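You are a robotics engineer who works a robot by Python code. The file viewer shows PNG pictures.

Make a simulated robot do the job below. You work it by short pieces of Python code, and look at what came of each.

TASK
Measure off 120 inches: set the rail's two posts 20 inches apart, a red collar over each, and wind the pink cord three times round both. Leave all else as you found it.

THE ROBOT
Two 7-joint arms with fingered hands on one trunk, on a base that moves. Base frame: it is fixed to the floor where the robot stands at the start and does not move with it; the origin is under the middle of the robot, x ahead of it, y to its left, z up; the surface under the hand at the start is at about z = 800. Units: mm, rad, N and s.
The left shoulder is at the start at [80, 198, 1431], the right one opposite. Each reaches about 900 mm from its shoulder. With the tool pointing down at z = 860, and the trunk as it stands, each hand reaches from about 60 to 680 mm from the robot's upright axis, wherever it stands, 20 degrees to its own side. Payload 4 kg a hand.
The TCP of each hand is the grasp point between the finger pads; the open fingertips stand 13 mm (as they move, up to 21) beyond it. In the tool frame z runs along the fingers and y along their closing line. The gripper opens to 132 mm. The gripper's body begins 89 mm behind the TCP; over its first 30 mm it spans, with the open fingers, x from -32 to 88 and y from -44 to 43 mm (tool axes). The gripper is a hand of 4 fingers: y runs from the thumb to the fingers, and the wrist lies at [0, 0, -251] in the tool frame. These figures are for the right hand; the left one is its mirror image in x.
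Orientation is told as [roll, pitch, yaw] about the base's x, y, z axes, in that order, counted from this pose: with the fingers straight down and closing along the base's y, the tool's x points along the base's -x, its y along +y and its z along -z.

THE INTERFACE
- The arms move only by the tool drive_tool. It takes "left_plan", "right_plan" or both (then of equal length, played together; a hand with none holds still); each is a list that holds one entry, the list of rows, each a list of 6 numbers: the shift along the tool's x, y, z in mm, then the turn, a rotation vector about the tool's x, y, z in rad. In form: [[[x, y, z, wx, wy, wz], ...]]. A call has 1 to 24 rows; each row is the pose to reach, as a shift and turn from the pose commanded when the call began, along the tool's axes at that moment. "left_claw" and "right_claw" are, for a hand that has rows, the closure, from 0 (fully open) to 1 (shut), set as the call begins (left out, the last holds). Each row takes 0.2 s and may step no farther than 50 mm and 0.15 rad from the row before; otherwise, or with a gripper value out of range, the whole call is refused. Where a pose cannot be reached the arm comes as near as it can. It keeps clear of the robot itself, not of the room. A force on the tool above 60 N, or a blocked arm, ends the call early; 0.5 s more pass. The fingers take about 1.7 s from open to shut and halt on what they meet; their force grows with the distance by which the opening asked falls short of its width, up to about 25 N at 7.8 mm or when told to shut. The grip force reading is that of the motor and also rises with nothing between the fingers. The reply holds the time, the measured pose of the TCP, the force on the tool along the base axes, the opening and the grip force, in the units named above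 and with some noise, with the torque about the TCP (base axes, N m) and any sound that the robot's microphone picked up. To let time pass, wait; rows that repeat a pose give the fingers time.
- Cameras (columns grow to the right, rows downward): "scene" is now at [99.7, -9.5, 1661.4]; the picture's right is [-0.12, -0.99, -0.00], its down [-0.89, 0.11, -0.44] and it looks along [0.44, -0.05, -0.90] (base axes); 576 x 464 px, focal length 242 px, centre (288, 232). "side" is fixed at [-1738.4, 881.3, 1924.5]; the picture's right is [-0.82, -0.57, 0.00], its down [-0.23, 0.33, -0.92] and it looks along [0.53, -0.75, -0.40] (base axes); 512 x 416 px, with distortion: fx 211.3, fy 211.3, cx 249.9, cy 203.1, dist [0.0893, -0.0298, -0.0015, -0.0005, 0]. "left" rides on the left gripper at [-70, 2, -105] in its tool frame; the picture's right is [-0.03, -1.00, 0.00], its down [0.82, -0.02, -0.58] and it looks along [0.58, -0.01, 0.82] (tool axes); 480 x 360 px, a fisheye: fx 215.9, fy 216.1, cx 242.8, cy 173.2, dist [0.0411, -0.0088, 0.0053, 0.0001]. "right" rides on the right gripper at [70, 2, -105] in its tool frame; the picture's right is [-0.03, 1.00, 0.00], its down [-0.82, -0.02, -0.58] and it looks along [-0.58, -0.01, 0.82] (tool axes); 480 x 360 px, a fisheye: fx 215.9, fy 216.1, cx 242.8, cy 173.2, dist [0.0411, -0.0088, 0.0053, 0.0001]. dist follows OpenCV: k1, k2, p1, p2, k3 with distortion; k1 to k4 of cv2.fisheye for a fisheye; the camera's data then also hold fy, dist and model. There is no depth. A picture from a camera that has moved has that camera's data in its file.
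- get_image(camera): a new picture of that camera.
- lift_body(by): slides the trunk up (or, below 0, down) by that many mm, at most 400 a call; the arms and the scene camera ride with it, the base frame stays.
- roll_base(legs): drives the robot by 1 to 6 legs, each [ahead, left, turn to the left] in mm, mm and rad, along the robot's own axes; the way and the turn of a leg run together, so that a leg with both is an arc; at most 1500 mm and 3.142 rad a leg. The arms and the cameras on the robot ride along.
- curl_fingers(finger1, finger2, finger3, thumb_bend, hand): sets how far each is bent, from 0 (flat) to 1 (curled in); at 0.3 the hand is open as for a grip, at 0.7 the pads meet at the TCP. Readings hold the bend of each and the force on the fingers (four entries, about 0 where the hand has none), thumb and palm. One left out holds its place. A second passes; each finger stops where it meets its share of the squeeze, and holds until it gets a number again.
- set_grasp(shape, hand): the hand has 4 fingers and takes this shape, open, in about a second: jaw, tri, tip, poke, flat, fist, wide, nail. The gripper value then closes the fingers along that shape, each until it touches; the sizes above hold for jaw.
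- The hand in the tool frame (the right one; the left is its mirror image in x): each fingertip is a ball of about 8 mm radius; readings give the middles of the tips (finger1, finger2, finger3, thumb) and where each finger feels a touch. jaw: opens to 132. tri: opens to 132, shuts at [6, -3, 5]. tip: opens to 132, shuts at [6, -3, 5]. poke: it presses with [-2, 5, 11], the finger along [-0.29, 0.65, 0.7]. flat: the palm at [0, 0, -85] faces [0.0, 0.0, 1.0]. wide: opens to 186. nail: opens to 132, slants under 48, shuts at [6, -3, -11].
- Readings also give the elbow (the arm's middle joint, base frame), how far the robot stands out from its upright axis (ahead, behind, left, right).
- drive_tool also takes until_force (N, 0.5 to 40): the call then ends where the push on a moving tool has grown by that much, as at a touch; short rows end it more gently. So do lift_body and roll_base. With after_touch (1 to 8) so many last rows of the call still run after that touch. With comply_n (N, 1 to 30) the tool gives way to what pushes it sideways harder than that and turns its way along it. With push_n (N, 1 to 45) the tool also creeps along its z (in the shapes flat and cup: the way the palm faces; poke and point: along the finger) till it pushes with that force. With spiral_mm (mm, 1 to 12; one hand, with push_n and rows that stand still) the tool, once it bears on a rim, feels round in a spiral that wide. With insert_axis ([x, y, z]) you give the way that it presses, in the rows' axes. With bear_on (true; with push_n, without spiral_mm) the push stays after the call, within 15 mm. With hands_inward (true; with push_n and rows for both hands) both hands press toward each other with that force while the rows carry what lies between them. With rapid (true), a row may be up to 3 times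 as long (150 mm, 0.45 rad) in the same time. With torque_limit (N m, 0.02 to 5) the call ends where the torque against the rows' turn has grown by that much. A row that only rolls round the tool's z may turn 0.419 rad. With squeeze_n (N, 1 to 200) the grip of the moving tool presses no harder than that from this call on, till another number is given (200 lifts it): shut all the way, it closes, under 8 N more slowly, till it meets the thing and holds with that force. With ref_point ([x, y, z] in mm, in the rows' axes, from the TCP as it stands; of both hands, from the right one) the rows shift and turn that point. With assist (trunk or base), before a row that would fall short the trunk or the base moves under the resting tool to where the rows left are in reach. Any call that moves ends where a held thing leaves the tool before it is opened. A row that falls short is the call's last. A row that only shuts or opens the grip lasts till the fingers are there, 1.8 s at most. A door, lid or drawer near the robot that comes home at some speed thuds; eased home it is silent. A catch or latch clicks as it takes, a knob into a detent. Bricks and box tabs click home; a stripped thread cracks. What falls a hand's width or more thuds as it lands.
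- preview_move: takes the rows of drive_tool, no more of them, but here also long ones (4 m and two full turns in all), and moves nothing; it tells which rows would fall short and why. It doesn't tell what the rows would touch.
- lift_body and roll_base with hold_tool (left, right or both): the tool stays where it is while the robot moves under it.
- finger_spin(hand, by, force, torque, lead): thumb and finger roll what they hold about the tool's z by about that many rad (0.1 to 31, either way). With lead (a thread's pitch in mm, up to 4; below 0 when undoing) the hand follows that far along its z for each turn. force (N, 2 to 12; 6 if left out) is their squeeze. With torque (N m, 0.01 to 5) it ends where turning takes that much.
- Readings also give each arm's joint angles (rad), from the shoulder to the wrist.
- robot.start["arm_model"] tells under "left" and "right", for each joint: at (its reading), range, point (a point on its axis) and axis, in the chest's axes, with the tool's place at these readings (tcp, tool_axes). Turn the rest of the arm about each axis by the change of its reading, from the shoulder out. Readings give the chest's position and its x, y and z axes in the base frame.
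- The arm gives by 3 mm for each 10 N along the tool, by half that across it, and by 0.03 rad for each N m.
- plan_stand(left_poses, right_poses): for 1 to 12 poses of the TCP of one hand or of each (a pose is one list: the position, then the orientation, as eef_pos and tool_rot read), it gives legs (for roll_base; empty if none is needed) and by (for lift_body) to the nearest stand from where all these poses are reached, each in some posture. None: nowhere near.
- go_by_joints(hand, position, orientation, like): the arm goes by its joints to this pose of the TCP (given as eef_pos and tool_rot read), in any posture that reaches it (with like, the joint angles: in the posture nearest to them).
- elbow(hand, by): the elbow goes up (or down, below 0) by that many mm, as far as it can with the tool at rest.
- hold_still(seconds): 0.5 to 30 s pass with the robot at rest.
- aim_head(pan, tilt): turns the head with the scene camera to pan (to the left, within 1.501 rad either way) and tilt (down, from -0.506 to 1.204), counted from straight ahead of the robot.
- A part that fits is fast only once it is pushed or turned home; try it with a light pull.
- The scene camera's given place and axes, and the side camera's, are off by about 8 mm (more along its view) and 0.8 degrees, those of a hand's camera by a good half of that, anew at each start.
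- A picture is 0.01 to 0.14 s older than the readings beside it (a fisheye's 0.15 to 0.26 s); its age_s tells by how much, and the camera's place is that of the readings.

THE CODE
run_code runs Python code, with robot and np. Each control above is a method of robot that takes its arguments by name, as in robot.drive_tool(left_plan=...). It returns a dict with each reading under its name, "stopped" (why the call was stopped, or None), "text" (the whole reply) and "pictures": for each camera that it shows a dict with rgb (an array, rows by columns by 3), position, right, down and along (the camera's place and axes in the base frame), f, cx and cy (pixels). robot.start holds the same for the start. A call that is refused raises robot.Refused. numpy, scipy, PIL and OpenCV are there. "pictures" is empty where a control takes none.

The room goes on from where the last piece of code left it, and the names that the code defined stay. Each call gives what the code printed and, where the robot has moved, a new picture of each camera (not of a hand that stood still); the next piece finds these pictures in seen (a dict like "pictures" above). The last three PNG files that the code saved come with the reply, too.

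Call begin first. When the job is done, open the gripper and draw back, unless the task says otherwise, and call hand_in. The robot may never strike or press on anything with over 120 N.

Request:
begin()

```text
The code runs in /workdir/runs/start0.
time: 0.0
left_eef_pos: [529.0, 6.5, 948.4]
left_tool_rot: [0.0, 0.001, 0.0]
left_force: [-0.4, 0.3, -0.5]
left_ft_torque: [-0.02, -0.02, 0.0]
left_grip_width: 131.8
left_grasp_force: 0.1
left_shape: jaw
left_bend: [0.3, 0.3, 0.3, 0.3]
left_finger forces: [0.1, 0.0, 0.0, 0.0, 0.1, 0.1]
left_fingertips: [[-17.9, 74.7, 4.2], [18.3, 74.1, 5.0], [17.7, -74.3, 5.5], [-18.0, -73.5, 5.1]]
left_joint angles: [-0.401, 0.557, -0.183, 1.494, 2.246, 2.379, -2.066]
left_elbow: [251.0, 127.6, 1146.0]
right_eef_pos: [357.0, -345.5, 946.8]
right_tool_rot: [0.001, 0.001, 0.0]
right_force: [-0.3, -0.2, 0.9]
right_ft_torque: [0.0, -0.01, 0.0]
right_grip_width: 131.9
right_grasp_force: 0.1
right_shape: jaw
right_bend: [0.3, 0.3, 0.3, 0.3]
right_finger forces: [0.0, 0.0, 0.0, 0.0, 0.0, 0.0]
right_fingertips: [[18.3, 73.4, 4.7], [-17.9, 74.4, 6.1], [-18.0, -74.6, 5.3], [17.9, -74.7, 4.8]]
right_joint angles: [0.496, -0.757, 1.319, 1.173, 0.749, -2.152, -1.318]
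right_elbow: [82.1, -201.0, 1186.9]
trunk travel left (down, up): [-840.0, 0.0]
robot x, y, heading: [0.1, 0.3, 0.002]
stands out: [624.0, 275.0, 286.0, 429.0]
chest position: [2.6, -1.0, 1430.6]
chest axes: [[1.0, 0.0, -0.0019], [0.0, 1.0, 0.0008], [0.0019, -0.0008, 1.0]]
head pan, tilt: [-0.122, 1.11]
at 0 s; pictures: scene, right, left, side
```

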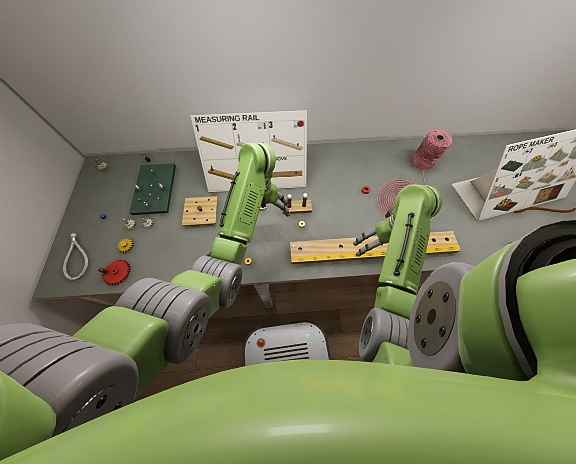

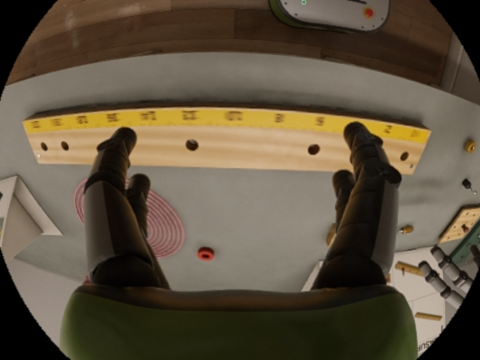

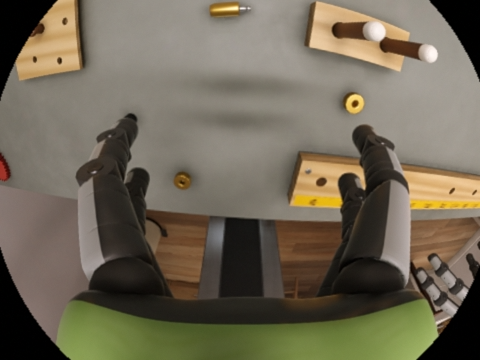

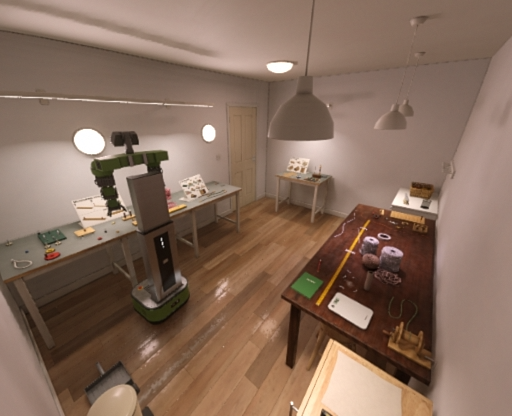

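```python
import numpy as np, cv2, json
from PIL import Image
print(robot.start.keys())
for k,v in robot.start['pictures'].items():
    print(k, {a:(b if a!='rgb' else b.shape) for a,b in v.items()})
print(robot.start['arm_model'])
def save(img,name,scale=1,crop=None):
    a=img['rgb'] if isinstance(img,dict) else img
    a=np.asarray(a).astype(np.uint8)
    if crop: a=a[crop[1]:crop[3],crop[0]:crop[2]]
    a=cv2.resize(a,None,fx=scale,fy=scale,interpolation=cv2.INTER_CUBIC)
    Image.fromarray(a).save(name)
save(robot.start['pictures']['scene'],'a.png',4,(170,90,480,290))
save(robot.start['pictures']['scene'],'b.png',4,(20,130,270,320))
```

```text
dict_keys(['stopped', 'text', 'time', 'left_eef_pos', 'left_tool_rot', 'left_force', 'left_ft_torque', 'left_grip_width', 'left_grasp_force', 'left_shape', 'left_bend', 'left_finger forces', 'left_fingertips', 'left_joint angles', 'left_elbow', 'right_eef_pos', 'right_tool_rot', 'right_force', 'right_ft_torque', 'right_grip_width', 'right_grasp_force', 'right_shape', 'right_bend', 'right_finger forces', 'right_fingertips', 'right_joint angles', 'right_elbow', 'trunk travel left (down, up)', 'robot x, y, heading', 'stands out', 'chest position', 'chest axes', 'head pan, tilt', 'pictures', 'arm_model'])
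scene {'position': array([  99.7,   -9.5, 1661.4]), 'right': array([-1.213e-01, -9.926e-01, -6.000e-04]), 'down': array([-0.8901,  0.109 , -0.4425]), 'along': array([ 0.4393, -0.0532, -0.8968]), 'f': 241.8, 'cx': 288.0, 'cy': 232.0, 'age_s': 0.05, 'rgb': (464, 576, 3)}
right {'position': array([ 286.6, -345.3, 1053.1]), 'right': array([0.0256, 0.9997, 0.0012]), 'down': array([ 0.8168, -0.0216,  0.5765]), 'along': array([ 0.5764, -0.0137, -0.8171]), 'f': 215.9, 'cx': 242.8, 'cy': 173.2, 'fy': 216.1, 'dist': array([ 0.0411, -0.0088,  0.0053,  0.0001]), 'model': 'fisheye', 'age_s': 0.218, 'rgb': (360, 480, 3)}
left {'position': array([ 600.2,    9.2, 1052.2]), 'right': array([ 2.610e-02, -9.997e-01, -4.000e-04]), 'down': array([-0.8155, -0.0215,  0.5784]), 'along': array([-0.5782, -0.0148, -0.8158]), 'f': 215.9, 'cx': 242.8, 'cy': 173.2, 'fy': 216.1, 'dist': array([ 0.0411, -0.0088,  0.0053,  0.0001]), 'model': 'fisheye', 'age_s': 0.189, 'rgb': (360, 480, 3)}
side {'position': array([-1738.4,   881.3,  1924.5]), 'right': array([-0.8184, -0.5747,  0.    ]), 'down': array([-0.2286,  0.3256, -0.9175]), 'along': array([ 0.5272, -0.7508, -0.3978]), 'f': 211.3, 'cx': 249.9, 'cy': 203.1, 'fy': 211.3, 'dist': array([ 0.0893, -0.0298, -0.0015, -0.0005,  0.    ]), 'model': 'radial', 'age_s': 0.034, 'rgb': (416, 512, 3)}
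{'left': {'at': [-0.40055, 0.55763, -0.18378, 1.49453, 2.24572, 2.37976, -2.06577], 'range': [[-1.8675, 1.8675], [-1.15192, 2.16421], [-0.45379, 1.65806], [0.03491, 2.56563], [-2.86234, 2.86234], [-2.86234, 2.86234], [-3.00197, 3.00197]], 'point': [[77.1, 198.7, 100.2], [77.3, 198.7, 0.1], [159.4, 163.9, -142.2], [247.0, 126.8, -285.2], [342.7, 86.3, -290.8], [525.3, 8.9, -229.6], [525.5, 8.9, -299.6]], 'axis': [[-0.0019, 0.0008, 1.0], [-0.39, -0.9208, 0.0], [-0.39, -0.9208, 0.0], [-0.39, -0.9208, 0.0], [-0.8798, 0.3726, -0.2951], [-0.4128, 0.7624, 0.4984], [-0.0028, 0.0008, 1.0]], 'slides': [False, False, False, False, False, False, False], 'tcp': [526.0, 8.7, -480.9], 'tool_axes': [[-1.0, -0.0001, -0.0028], [-0.0001, 1.0, -0.0008], [0.0028, -0.0008, -1.0]]}, 'right': {'at': [0.49498, -0.75765, 1.31895, 1.17286, 0.74822, -2.15251, -1.3179], 'range': [[-1.8675, 1.8675], [-1.15192, 2.16421], [-0.45379, 1.65806], [0.03491, 2.56563], [-2.86234, 2.86234], [-2.86234, 2.86234], [-3.00197, 3.00197]], 'point': [[77.1, -196.3, 100.5], [77.3, -196.4, 0.4], [-24.0, -141.7, -121.8], [81.7, -198.7, -244.5], [171.7, -247.3, -264.0], [351.8, -344.5, -229.8], [352.0, -344.6, -299.8]], 'axis': [[0.0019, -0.0008, -1.0], [-0.475, -0.88, -0.0002], [-0.475, -0.88, -0.0002], [-0.475, -0.88, -0.0002], [0.8679, -0.4686, 0.1648], [0.2181, -0.8389, -0.4988], [0.0028, -0.0009, -1.0]], 'slides': [False, False, False, False, False, False, False], 'tcp': [352.5, -344.7, -481.1], 'tool_axes': [[-1.0, 0.0, -0.0028], [0.0001, 1.0, -0.0009], [0.0028, -0.0009, -1.0]]}}
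at 0 s; pictures: a.png, b.png
```

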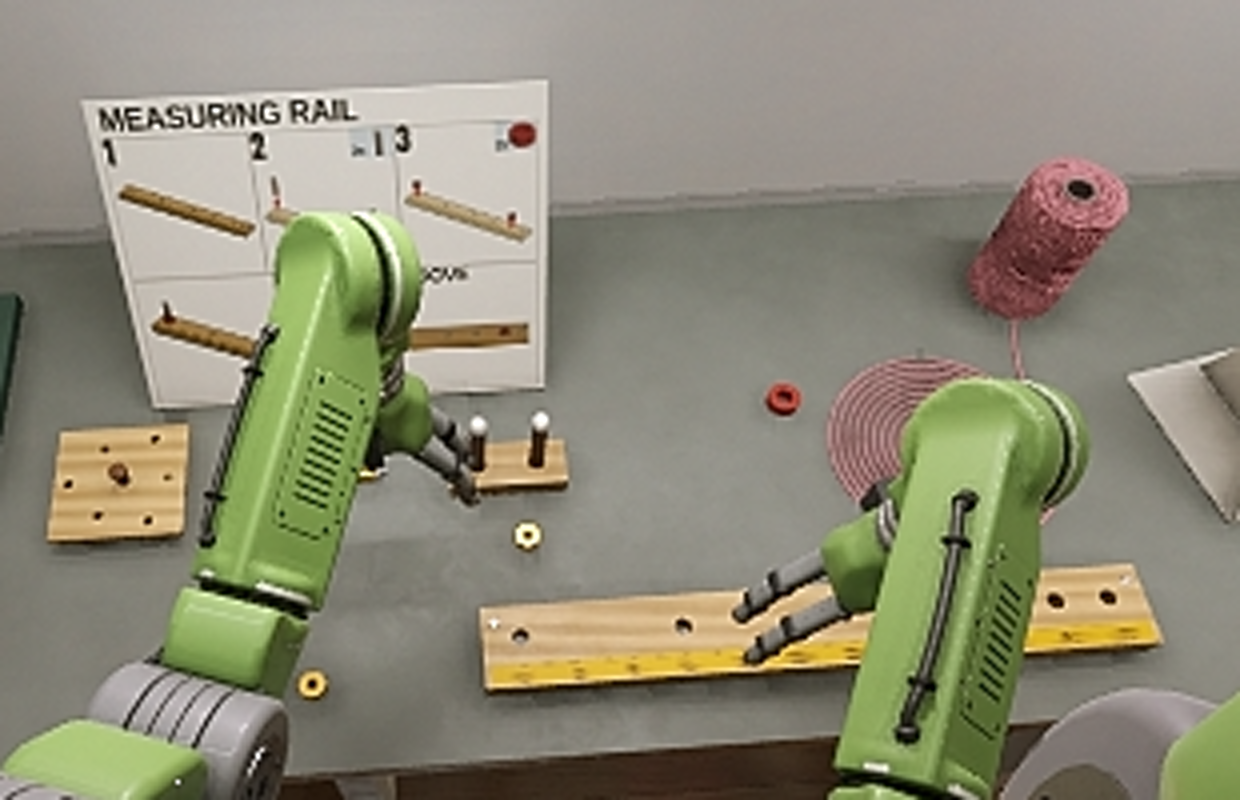

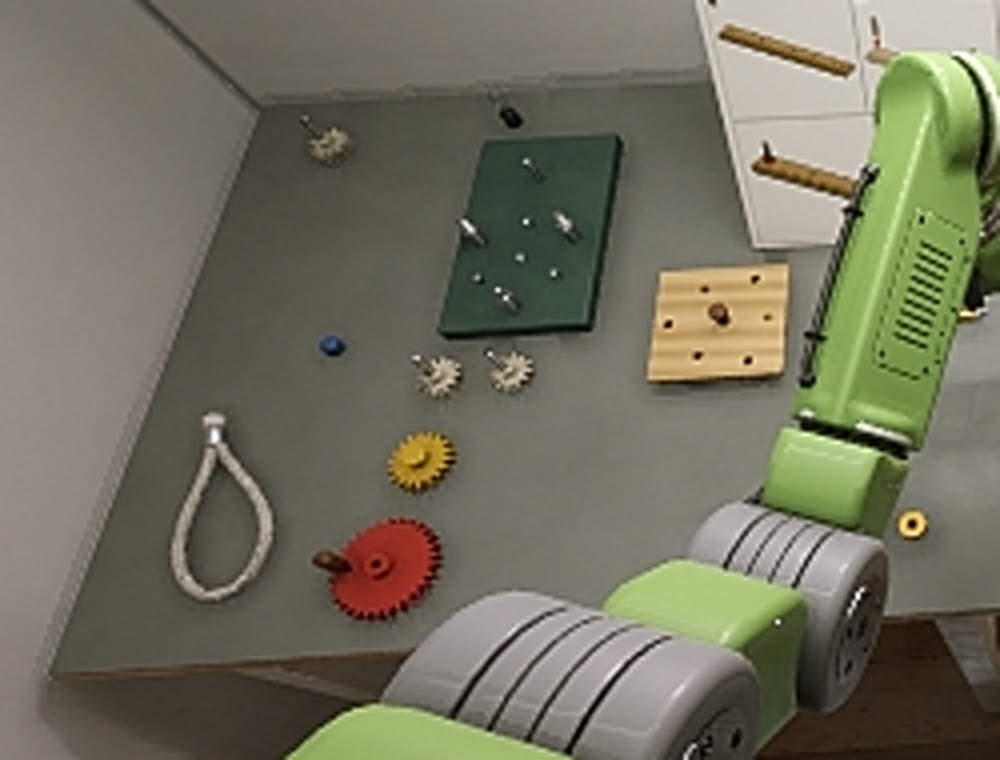

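```python
from scipy.spatial.transform import Rotation as Rot
np.set_printoptions(precision=2,suppress=True,linewidth=160)
R0=np.diag([-1.,1,-1])
def Rm(rpy): return Rot.from_euler('xyz',rpy).as_matrix()@R0
def rpy_of(R): return Rot.from_matrix(R@R0.T).as_euler('xyz')
S={'last':robot.start}
def upd(r):
    if 'left_eef_pos' in r or 'right_eef_pos' in r:
        d=dict(S['last']); d.update(r); S['last']=d
    return r
def pose(h):
    r=S['last']; return np.array(r[h+'_eef_pos'],float),Rm(r[h+'_tool_rot'])
def brief(h=None,r=None):
    r=r or S['last']
    for hh in ([h] if h else ['left','right']):
        print(hh,'pos',r[hh+'_eef_pos'],'rot',r[hh+'_tool_rot'],'F',r[hh+'_force'],'T',r[hh+'_ft_torque'],'w',r[hh+'_grip_width'],'gf',r[hh+'_grasp_force'],'stop',r.get('stopped'),'t',r['time'])
def mkrows(p0,Ra,p1,Rb,step=40,astep=0.12,n=None):
    dp=Ra.T@(np.array(p1,float)-p0); w=Rot.from_matrix(Ra.T@Rb).as_rotvec()
    if n is None: n=max(1,int(np.ceil(max(np.linalg.norm(dp)/step,np.linalg.norm(w)/astep))))
    return [list(map(float,np.r_[dp*(i+1)/n,w*(i+1)/n])) for i in range(n)]
def move(h,p=None,rpy=None,R=None,claw=None,step=40,astep=0.12,hold=0,quiet=False,**kw):
    for it in range(6):
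        p0,Ra=pose(h)
        p1=p0 if p is None else np.array(p,float)
        Rb=R if R is not None else (Ra if rpy is None else Rm(rpy))
        rows=mkrows(p0,Ra,p1,Rb,step,astep)
        more=len(rows)+hold>24
        if more: rows=rows[:24]
        else: rows=rows+[rows[-1]]*hold
        a={h+'_plan':[rows]}
        if claw is not None: a[h+'_claw']=claw
        r=upd(robot.drive_tool(**a,**kw))
        if r['stopped'] or not more: break
    if not quiet: brief(h)
    return r
def ray(c,u,v):
    x=(u-c['cx'])/c['f']; y=(v-c['cy'])/c.get('fy',c['f'])
    if c.get('model')=='fisheye':
        rd=np.hypot(x,y); th=rd; k=c['dist']
        for _ in range(20): th=rd/(1+k[0]*th**2+k[1]*th**4+k[2]*th**6+k[3]*th**8)
        s=np.sin(th)/max(rd,1e-9); d=np.array([x*s,y*s,np.cos(th)])
    elif c.get('model')=='radial':
        q=cv2.undistortPoints(np.array([[[u,v]]],float),np.array([[c['f'],0,c['cx']],[0,c['fy'],c['cy']],[0,0,1]]),np.array(c['dist']))[0,0]
        d=np.array([q[0],q[1],1])
    else: d=np.array([x,y,1.])
    d=d[0]*np.array(c['right'])+d[1]*np.array(c['down'])+d[2]*np.array(c['along'])
    return np.array(c['position'],float),d/np.linalg.norm(d)
def onz(c,u,v,z):
    o,d=ray(c,u,v); return o+d*(z-o[2])/d[2]
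def proj(c,P):
    P=np.asarray(P,float); q=P-np.array(c['position'])
    x=q@np.array(c['right']);y=q@np.array(c['down']);z=q@np.array(c['along'])
    if c.get('model')=='fisheye':
        r=np.hypot(x,y); th=np.arctan2(r,z); k=c['dist']
        td=th*(1+k[0]*th**2+k[1]*th**4+k[2]*th**6+k[3]*th**8); s=td/np.maximum(r,1e-9)
        return np.stack([c['cx']+c['f']*x*s,c['cy']+c['fy']*y*s],-1)
    return np.stack([c['cx']+c['f']*x/z,c['cy']+c.get('fy',c['f'])*y/z],-1)
def tri(obs):
    A=np.zeros((3,3));b=np.zeros(3)
    for c,u,v in obs:
        o,d=ray(c,u,v);M=np.eye(3)-np.outer(d,d);A+=M;b+=M@o
    P=np.linalg.solve(A,b)
    return P,[np.round(proj(c,P)-[u,v],1) for c,u,v in obs]
def ortho(c,x0,x1,y0,y1,z,s=2,name=None,grid=50):
    # top view: up = +x, right = -y
    xs=np.arange(x1,x0,-1/s); ys=np.arange(y1,y0,-1/s)
    X,Y=np.meshgrid(xs,ys,indexing='ij')
    uv=proj(c,np.stack([X,Y,np.full_like(X,z)],-1)).astype(np.float32)
    im=cv2.remap(np.asarray(c['rgb']).astype(np.uint8),uv[...,0],uv[...,1],cv2.INTER_CUBIC)
    if grid:
        for x in np.arange(np.ceil(x0/grid)*grid,x1,grid):
            r=int((x1-x)*s); cv2.line(im,(0,r),(10,r),(0,255,255),1); cv2.putText(im,str(int(x)),(12,r+4),0,0.4,(0,255,255),1)
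            for y in np.arange(np.ceil(y0/grid)*grid,y1,grid):
                cc=int((y1-y)*s); cv2.drawMarker(im,(cc,r),(0,255,255),cv2.MARKER_CROSS,5,1)
        for y in np.arange(np.ceil(y0/grid)*grid,y1,grid):
            cc=int((y1-y)*s); cv2.line(im,(cc,0),(cc,10),(0,255,255),1); cv2.putText(im,str(int(y)),(cc-14,22),0,0.4,(0,255,255),1)
    if name: Image.fromarray(im).save(name)
    return im
def img(cam):
    r=robot.get_image(camera=cam); upd(r); return r['pictures'][cam]
c=robot.start['pictures']['scene']
for n,uv in dict(railL=(291,252),railR=(457,241),post1=(289,206),post2=(304,205),collar=(366,190),coil=(400,198),spool=(424,162),card1=(208,192),card2=(306,187),edge=(290,281)).items(): print(n,onz(c,*uv,800))
r=move('left',[400,250,1100]); print(r['text'])
r=move('right',[300,-450,1100]); 
```

```text
railL [435.78 -61.64 800.  ]
railR [ 402.7  -709.88  800.  ]
post1 [641.87 -79.52 800.  ]
post2 [ 639.11 -142.71  800.  ]
collar [ 682.39 -421.57  800.  ]
coil [ 624.13 -554.59  800.  ]
spool [ 803.97 -729.77  800.  ]
card1 [755.3  259.54 800.  ]
card2 [ 729.94 -165.36  800.  ]
edge [324.92 -43.84 800.  ]
left pos [404.7, 237.1, 1091.7] rot [-0.001, -0.001, 0.0] F [0.8, -0.4, 0.7] T [0.01, 0.0, 0.02] w 131.8 gf 0.1 stop None t 2.5
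time: 2.5
left_eef_pos: [404.7, 237.1, 1091.7]
left_tool_rot: [-0.001, -0.001, 0.0]
left_force: [0.8, -0.4, 0.7]
left_ft_torque: [0.01, 0.0, 0.02]
left_grip_width: 131.8
left_grasp_force: 0.1
left_shape: jaw
left_bend: [0.3, 0.3, 0.3, 0.3]
left_finger forces: [0.0, 0.0, 0.0, 0.0, 0.1, 0.0]
left_fingertips: [[-17.9, 74.7, 4.2], [18.3, 74.1, 5.0], [17.7, -74.3, 5.5], [-18.0, -73.5, 5.1]]
left_joint angles: [0.124, -0.752, 1.66, 1.14, 1.897, 2.806, -2.939]
left_elbow: [118.8, 203.9, 1232.1]
left hand out of reach, approached as far as the arm can: row 8 (row 8: the arm would meet the robot's body; short by 17.0 mm and 0.0 rad)
right_eef_pos: [355.5, -346.0, 948.4]
right_tool_rot: [0.001, 0.001, 0.0]
right_force: [-0.5, 0.2, -0.6]
right_ft_torque: [0.03, 0.01, 0.02]
right_grip_width: 131.9
right_grasp_force: 0.0
right_shape: jaw
right_bend: [0.3, 0.3, 0.3, 0.3]
right_finger forces: [0.0, 0.0, 0.1, 0.1, 0.0, 0.1]
right_fingertips: [[18.3, 73.4, 4.7], [-17.9, 74.4, 6.1], [-18.0, -74.6, 5.3], [17.9, -74.7, 4.8]]
right_joint angles: [0.494, -0.749, 1.311, 1.168, 0.745, -2.147, -1.319]
right_elbow: [84.4, -199.2, 1185.6]
left joints allow a turn about the tool's z of: [0.0, -5.934]
trunk travel left (down, up): [-840.0, 0.0]
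robot x, y, heading: [0.1, 0.3, 0.002]
stands out: [501.0, 275.0, 321.0, 428.0]
chest position: [1.1, -1.0, 1432.2]
chest axes: [[1.0, -0.0001, -0.0008], [0.0001, 1.0, 0.0], [0.0008, 0.0, 1.0]]
head pan, tilt: [-0.122, 1.11]
right pos [342.2, -370.6, 987.2] rot [0.001, -0.003, 0.001] F [-0.8, -1.0, -1.3] T [0.0, -0.01, 0.01] w 131.9 gf 0.0 stop stopped in row 3 (right hand): the arm was blocked (arm near the robot's body); the commanded pose is now the measured one t 3.4
at 3 s; pictures: scene, right, left, side
```

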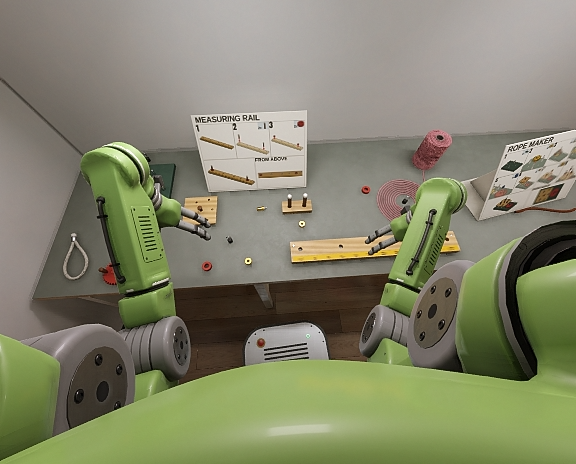

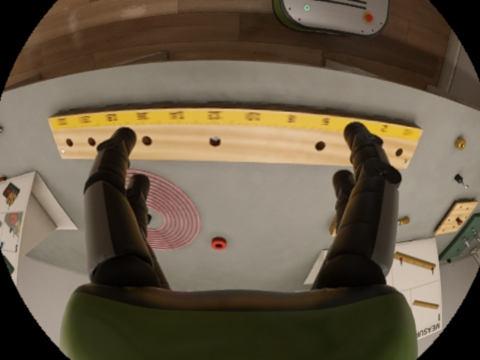

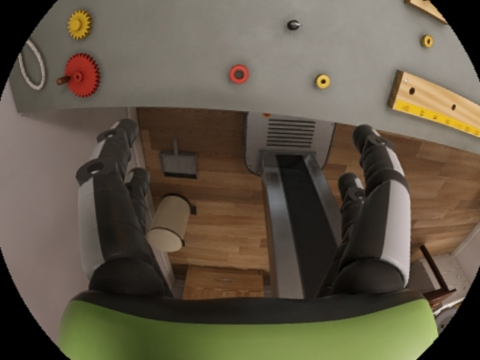

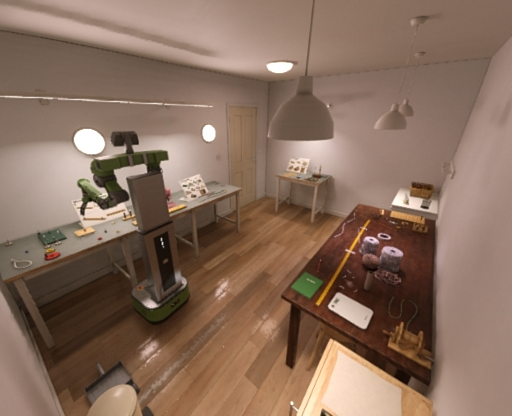

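```python
c=seen['scene']
save(c,'a.png',8,(185,105,320,200))
ortho(c,300,850,-850,350,800,s=1.2,name='b.png',grid=100)
ortho(seen['right'],330,520,-750,-30,815,s=2,name='c.png')
```

```text
at 3 s; pictures: a.png, b.png, c.png
```

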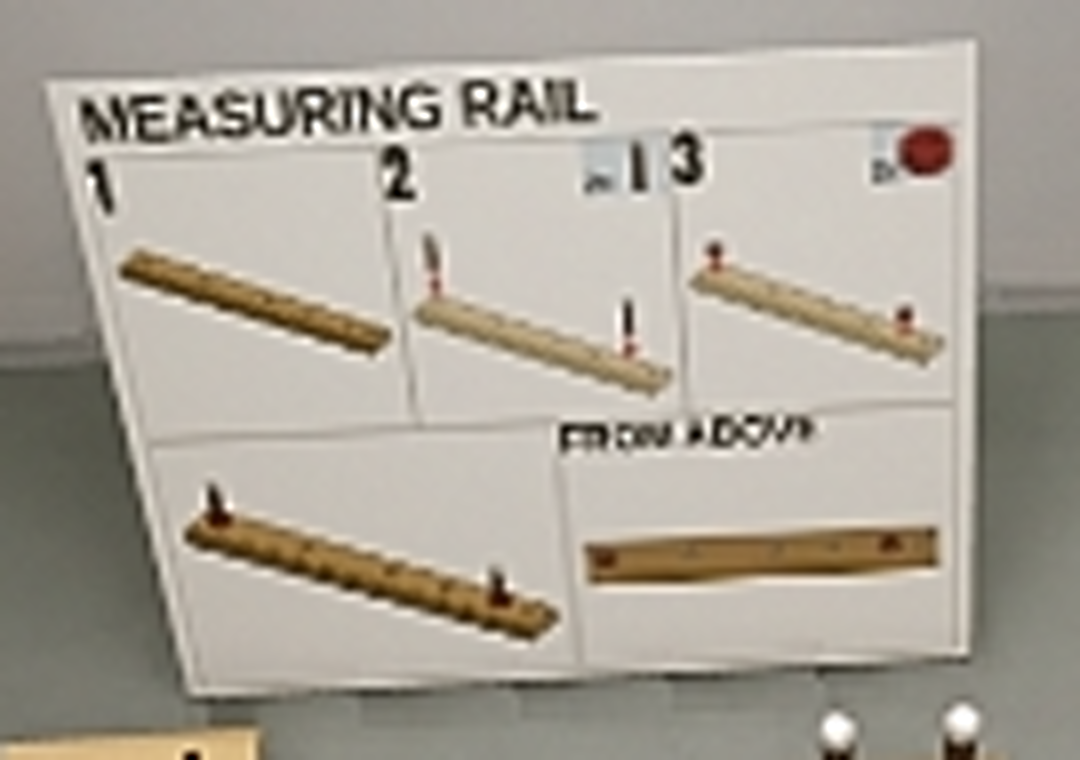

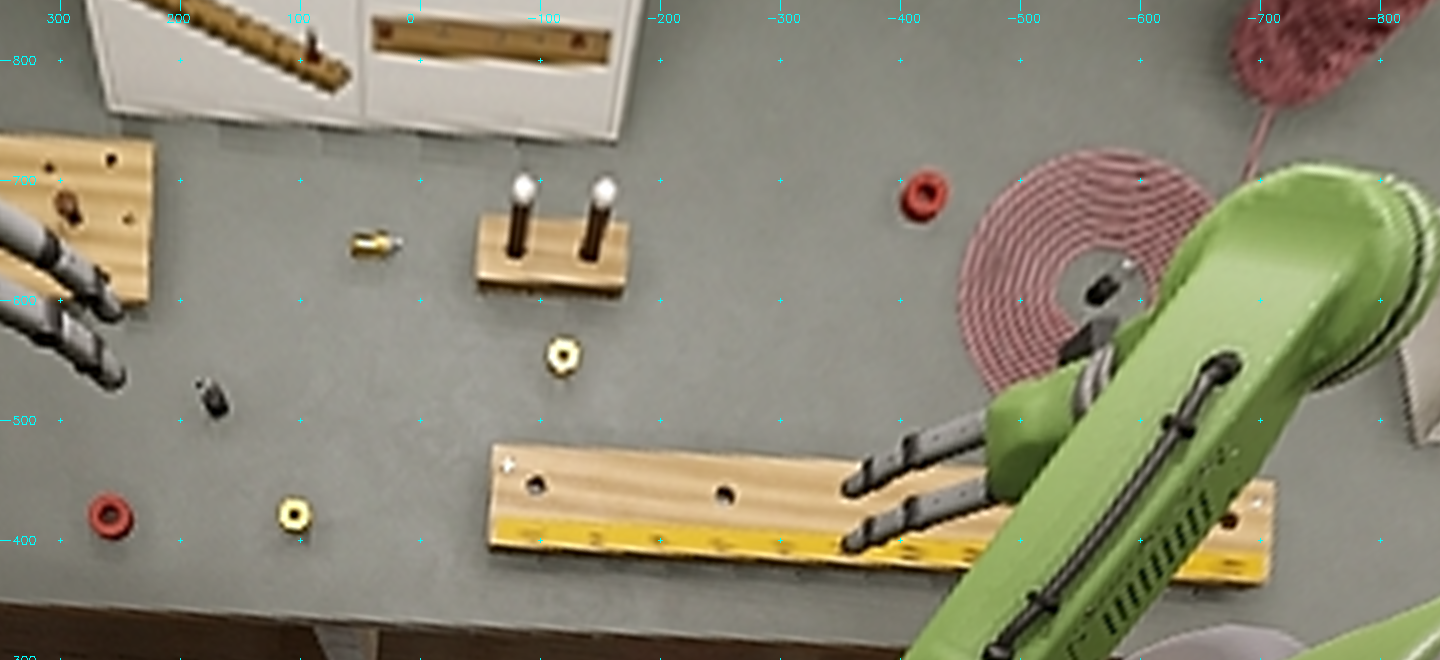

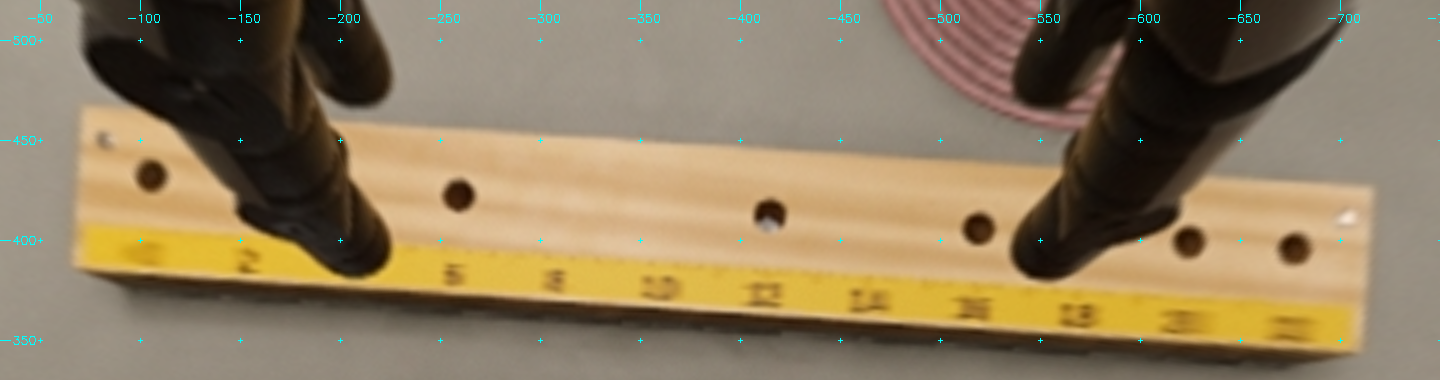

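```python
def prev(h,p,rpy=None,R=None):
    p0,Ra=pose(h); Rb=R if R is not None else (Ra if rpy is None else Rm(rpy))
    rows=mkrows(p0,Ra,p,Rb,n=8)
    r=robot.preview_move(**{h+'_plan':[rows]}); print(r['text']); return r
prev('right',[560,-480,1000])
prev('right',[520,-110,1000])
prev('left',[640,-110,1000])
print(onz(c,288,323,300),onz(c,288,323,250),onz(c,268,308,0))
```

```text
every row is in reach
right fingertips at the last pose, as now bent (base frame): [[541.0, -406.0, 994.0], [577.0, -406.0, 994.0], [577.0, -554.0, 994.0], [541.0, -554.0, 994.0]]
every row is in reach
right fingertips at the last pose, as now bent (base frame): [[501.0, -36.0, 994.0], [537.0, -36.0, 994.0], [537.0, -184.0, 994.0], [501.0, -184.0, 994.0]]
left hand would fall short: row 8 (row 8: the arm is stretched; short by 15.0 mm and 0.0 rad; the last pose is in reach with the trunk moved by -100.0 mm; with assist the robot looks for a place from which the rows are in reach)
left fingertips at the last pose, as now bent (base frame): [[657.0, -36.0, 995.0], [621.0, -36.0, 995.0], [621.0, -184.0, 995.0], [657.0, -184.0, 995.0]]
[233.14 -24.81 300.  ] [238.07 -25.42 250.  ] [371.74  91.94   0.  ]
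at 3 s; pictures: scene, side
```

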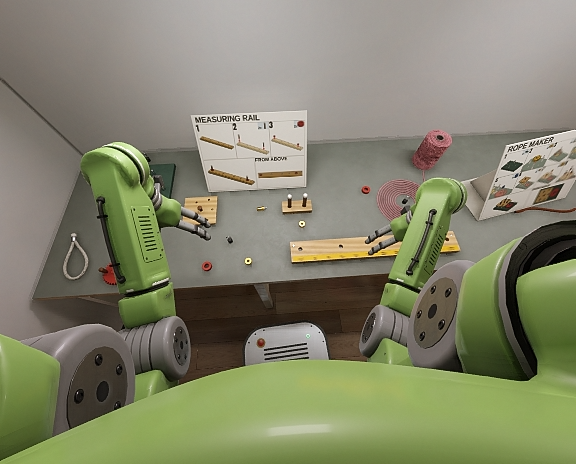

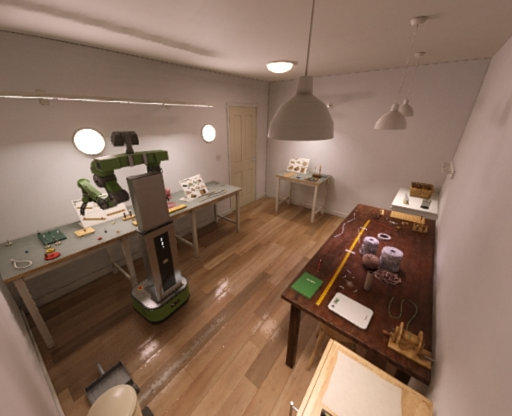

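```python
r=move('right',[540,-540,980],hold=2)
V={}
V['coil1']=img('right')
save(V['coil1'],'a.png',3)
```

```text
right pos [538.5, -542.0, 978.1] rot [0.003, -0.003, 0.001] F [-0.2, -0.1, 0.1] T [0.0, -0.01, -0.02] w 131.9 gf 0.0 stop None t 5.6
at 6 s; pictures: scene, right, side, a.png
```

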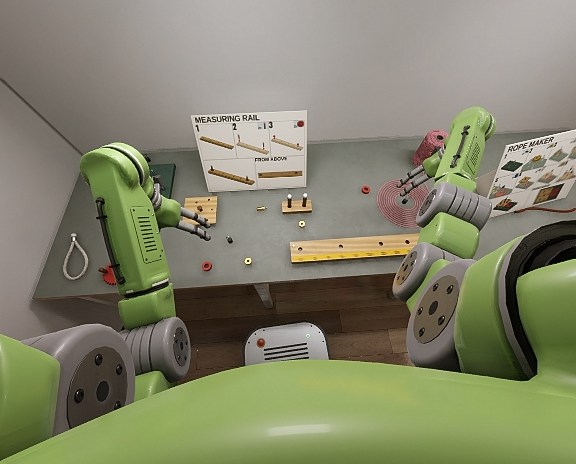

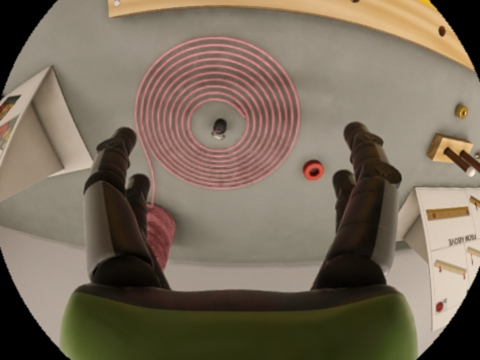

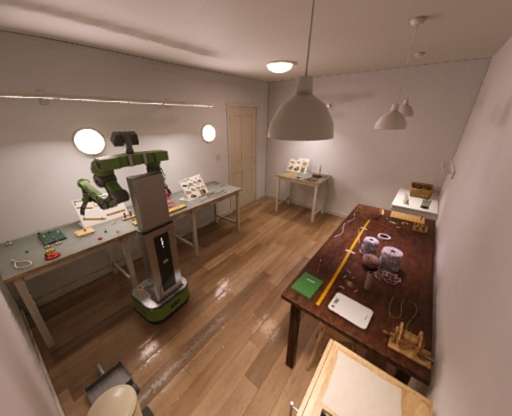

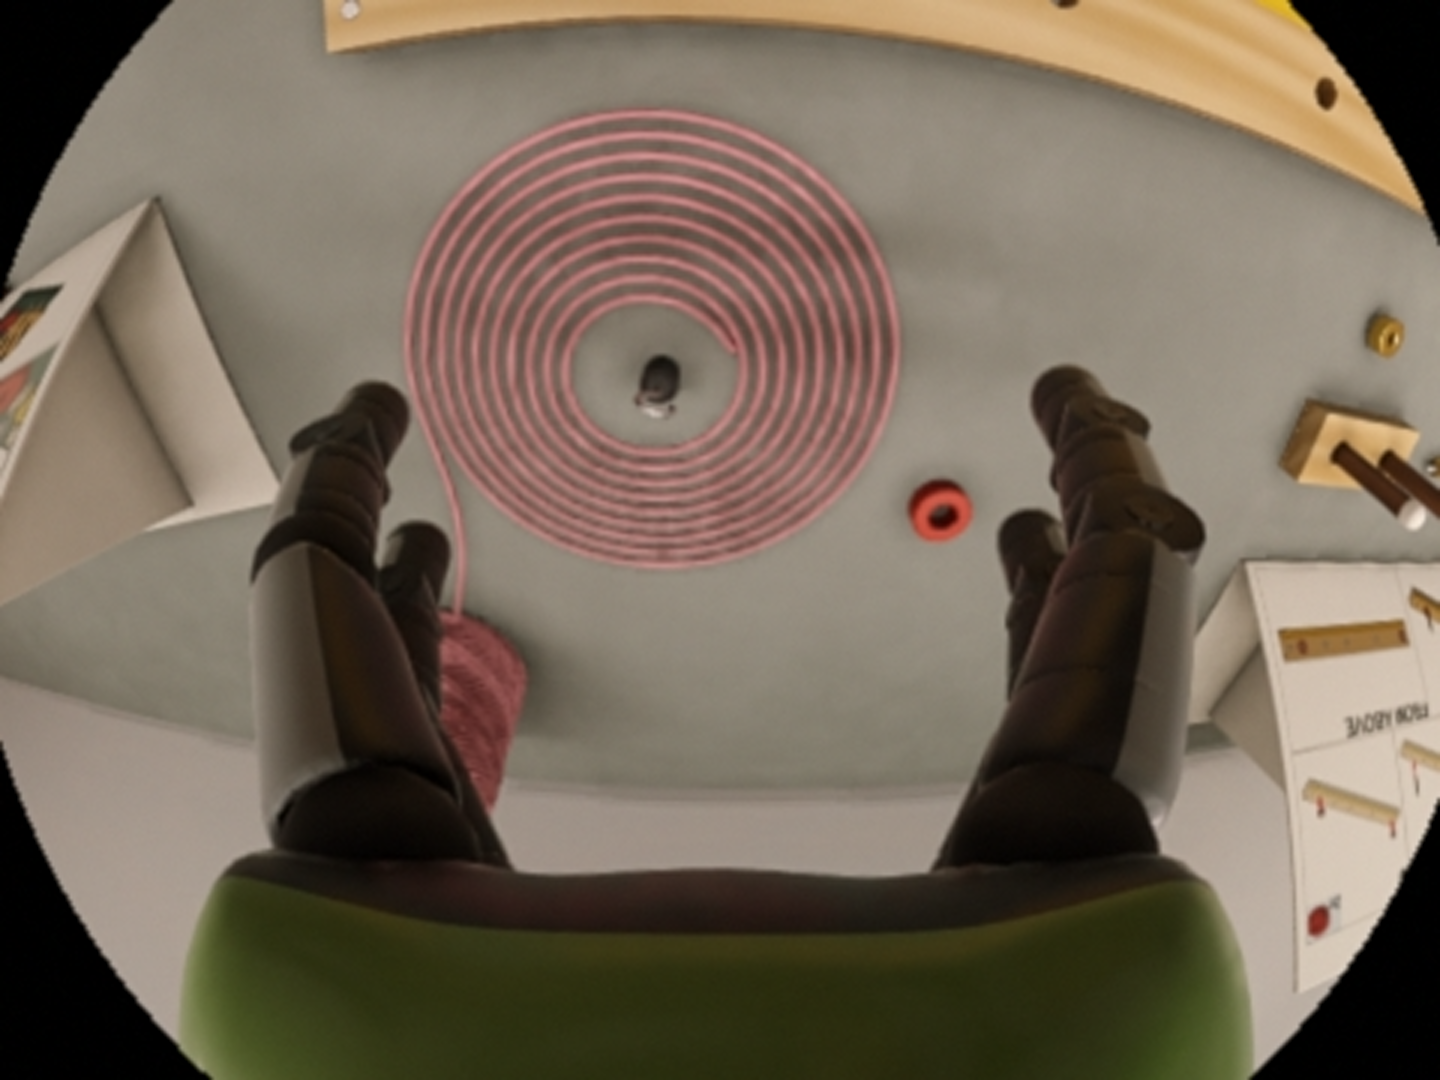

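```python
r=move('right',[570,-555,900],hold=2)
V['coil2']=img('right')
save(V['coil2'],'a.png',5,(140,30,340,220))
ortho(V['coil2'],440,760,-720,-400,802,s=3,name='b.png')
```

```text
right pos [562.0, -552.1, 925.9] rot [0.003, -0.001, 0.001] F [-0.2, 0.3, -0.1] T [0.01, 0.03, -0.03] w 131.9 gf 0.0 stop None t 6.8
at 7 s; pictures: scene, right, side, a.png, b.png
```

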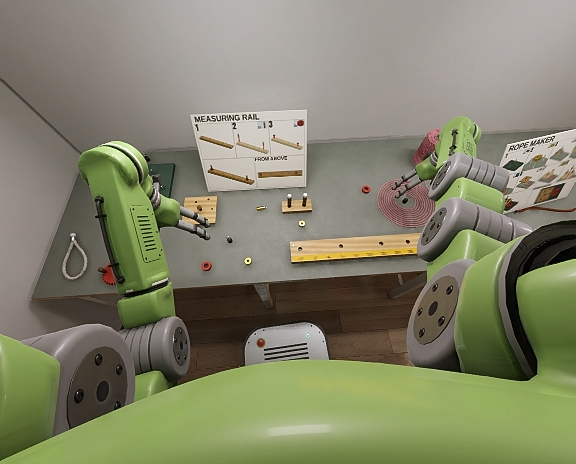

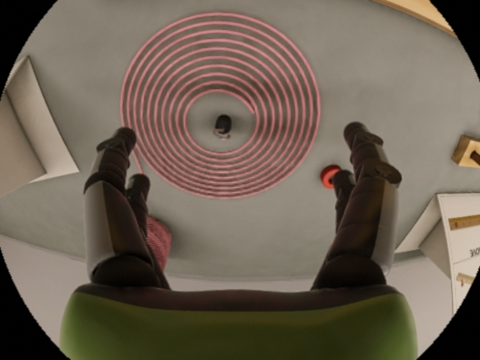

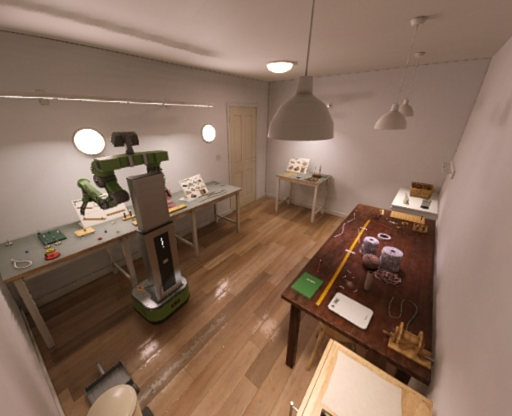

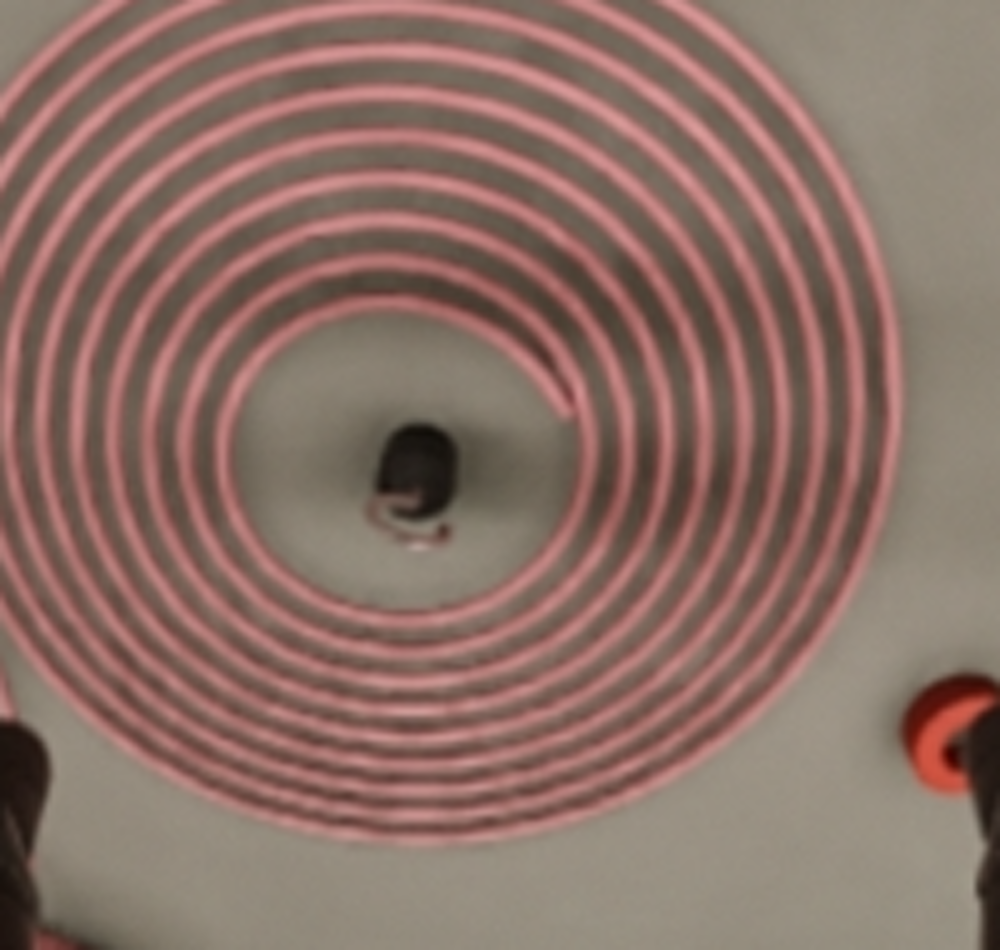

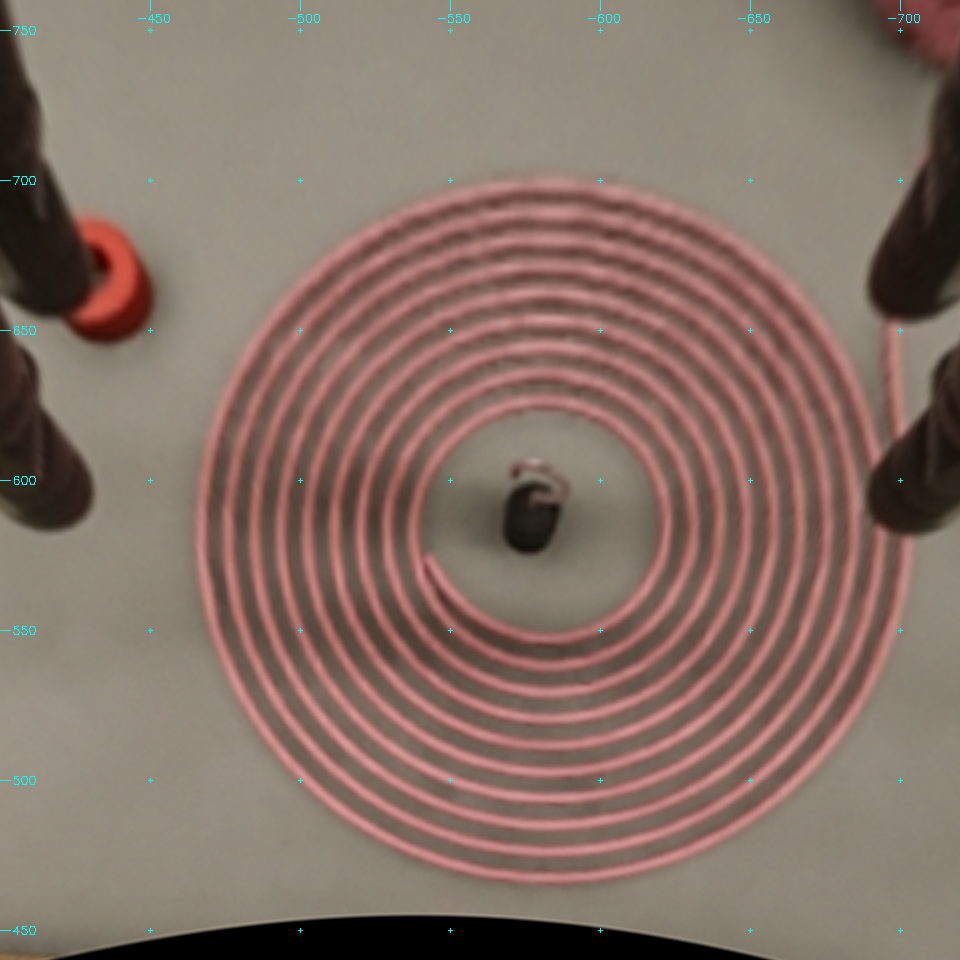

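```python
STD=('time','left_','right_','trunk travel','robot x','stands out','chest','head pan','at ')
def extra(r):
    for l in r['text'].split('\n'):
        if not l.startswith(STD) and 'joints allow a turn' not in l and l.strip(): print('   !!',l)
_move=move
def move(*a,**k):
    r=_move(*a,**k); extra(r); return r
move('right',[520,-500,1000])
move('right',[560,-200,1000],hold=2); V['p1']=img('right')
move('right',[590,-110,990],hold=2); V['p2']=img('right')
move('right',[500,-110,960],hold=2); V['p3']=img('right')
save(V['p1'],'a.png',2.5);save(V['p2'],'b.png',2.5);save(V['p3'],'c.png',2.5)
```

```text
right pos [519.5, -498.5, 997.8] rot [-0.004, -0.007, 0.002] F [-0.1, 0.5, -0.1] T [-0.01, -0.03, 0.0] w 131.9 gf 0.0 stop None t 8.0
   !! stops so far: 1
right pos [559.5, -197.1, 1004.2] rot [-0.001, 0.0, 0.0] F [-0.1, 1.1, 0.4] T [-0.03, -0.01, 0.02] w 131.9 gf 0.0 stop None t 11.0
   !! stops so far: 1
right pos [589.3, -109.6, 990.3] rot [-0.003, -0.002, 0.0] F [-0.3, -0.6, -0.5] T [-0.04, 0.01, 0.03] w 131.9 gf 0.0 stop None t 12.3
   !! stops so far: 1
right pos [500.8, -111.9, 958.7] rot [-0.003, -0.002, 0.0] F [-0.1, 0.7, 0.0] T [0.01, -0.03, -0.02] w 131.9 gf 0.1 stop None t 13.6
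   !! stops so far: 1
at 14 s; pictures: scene, right, side, a.png, b.png, c.png
```

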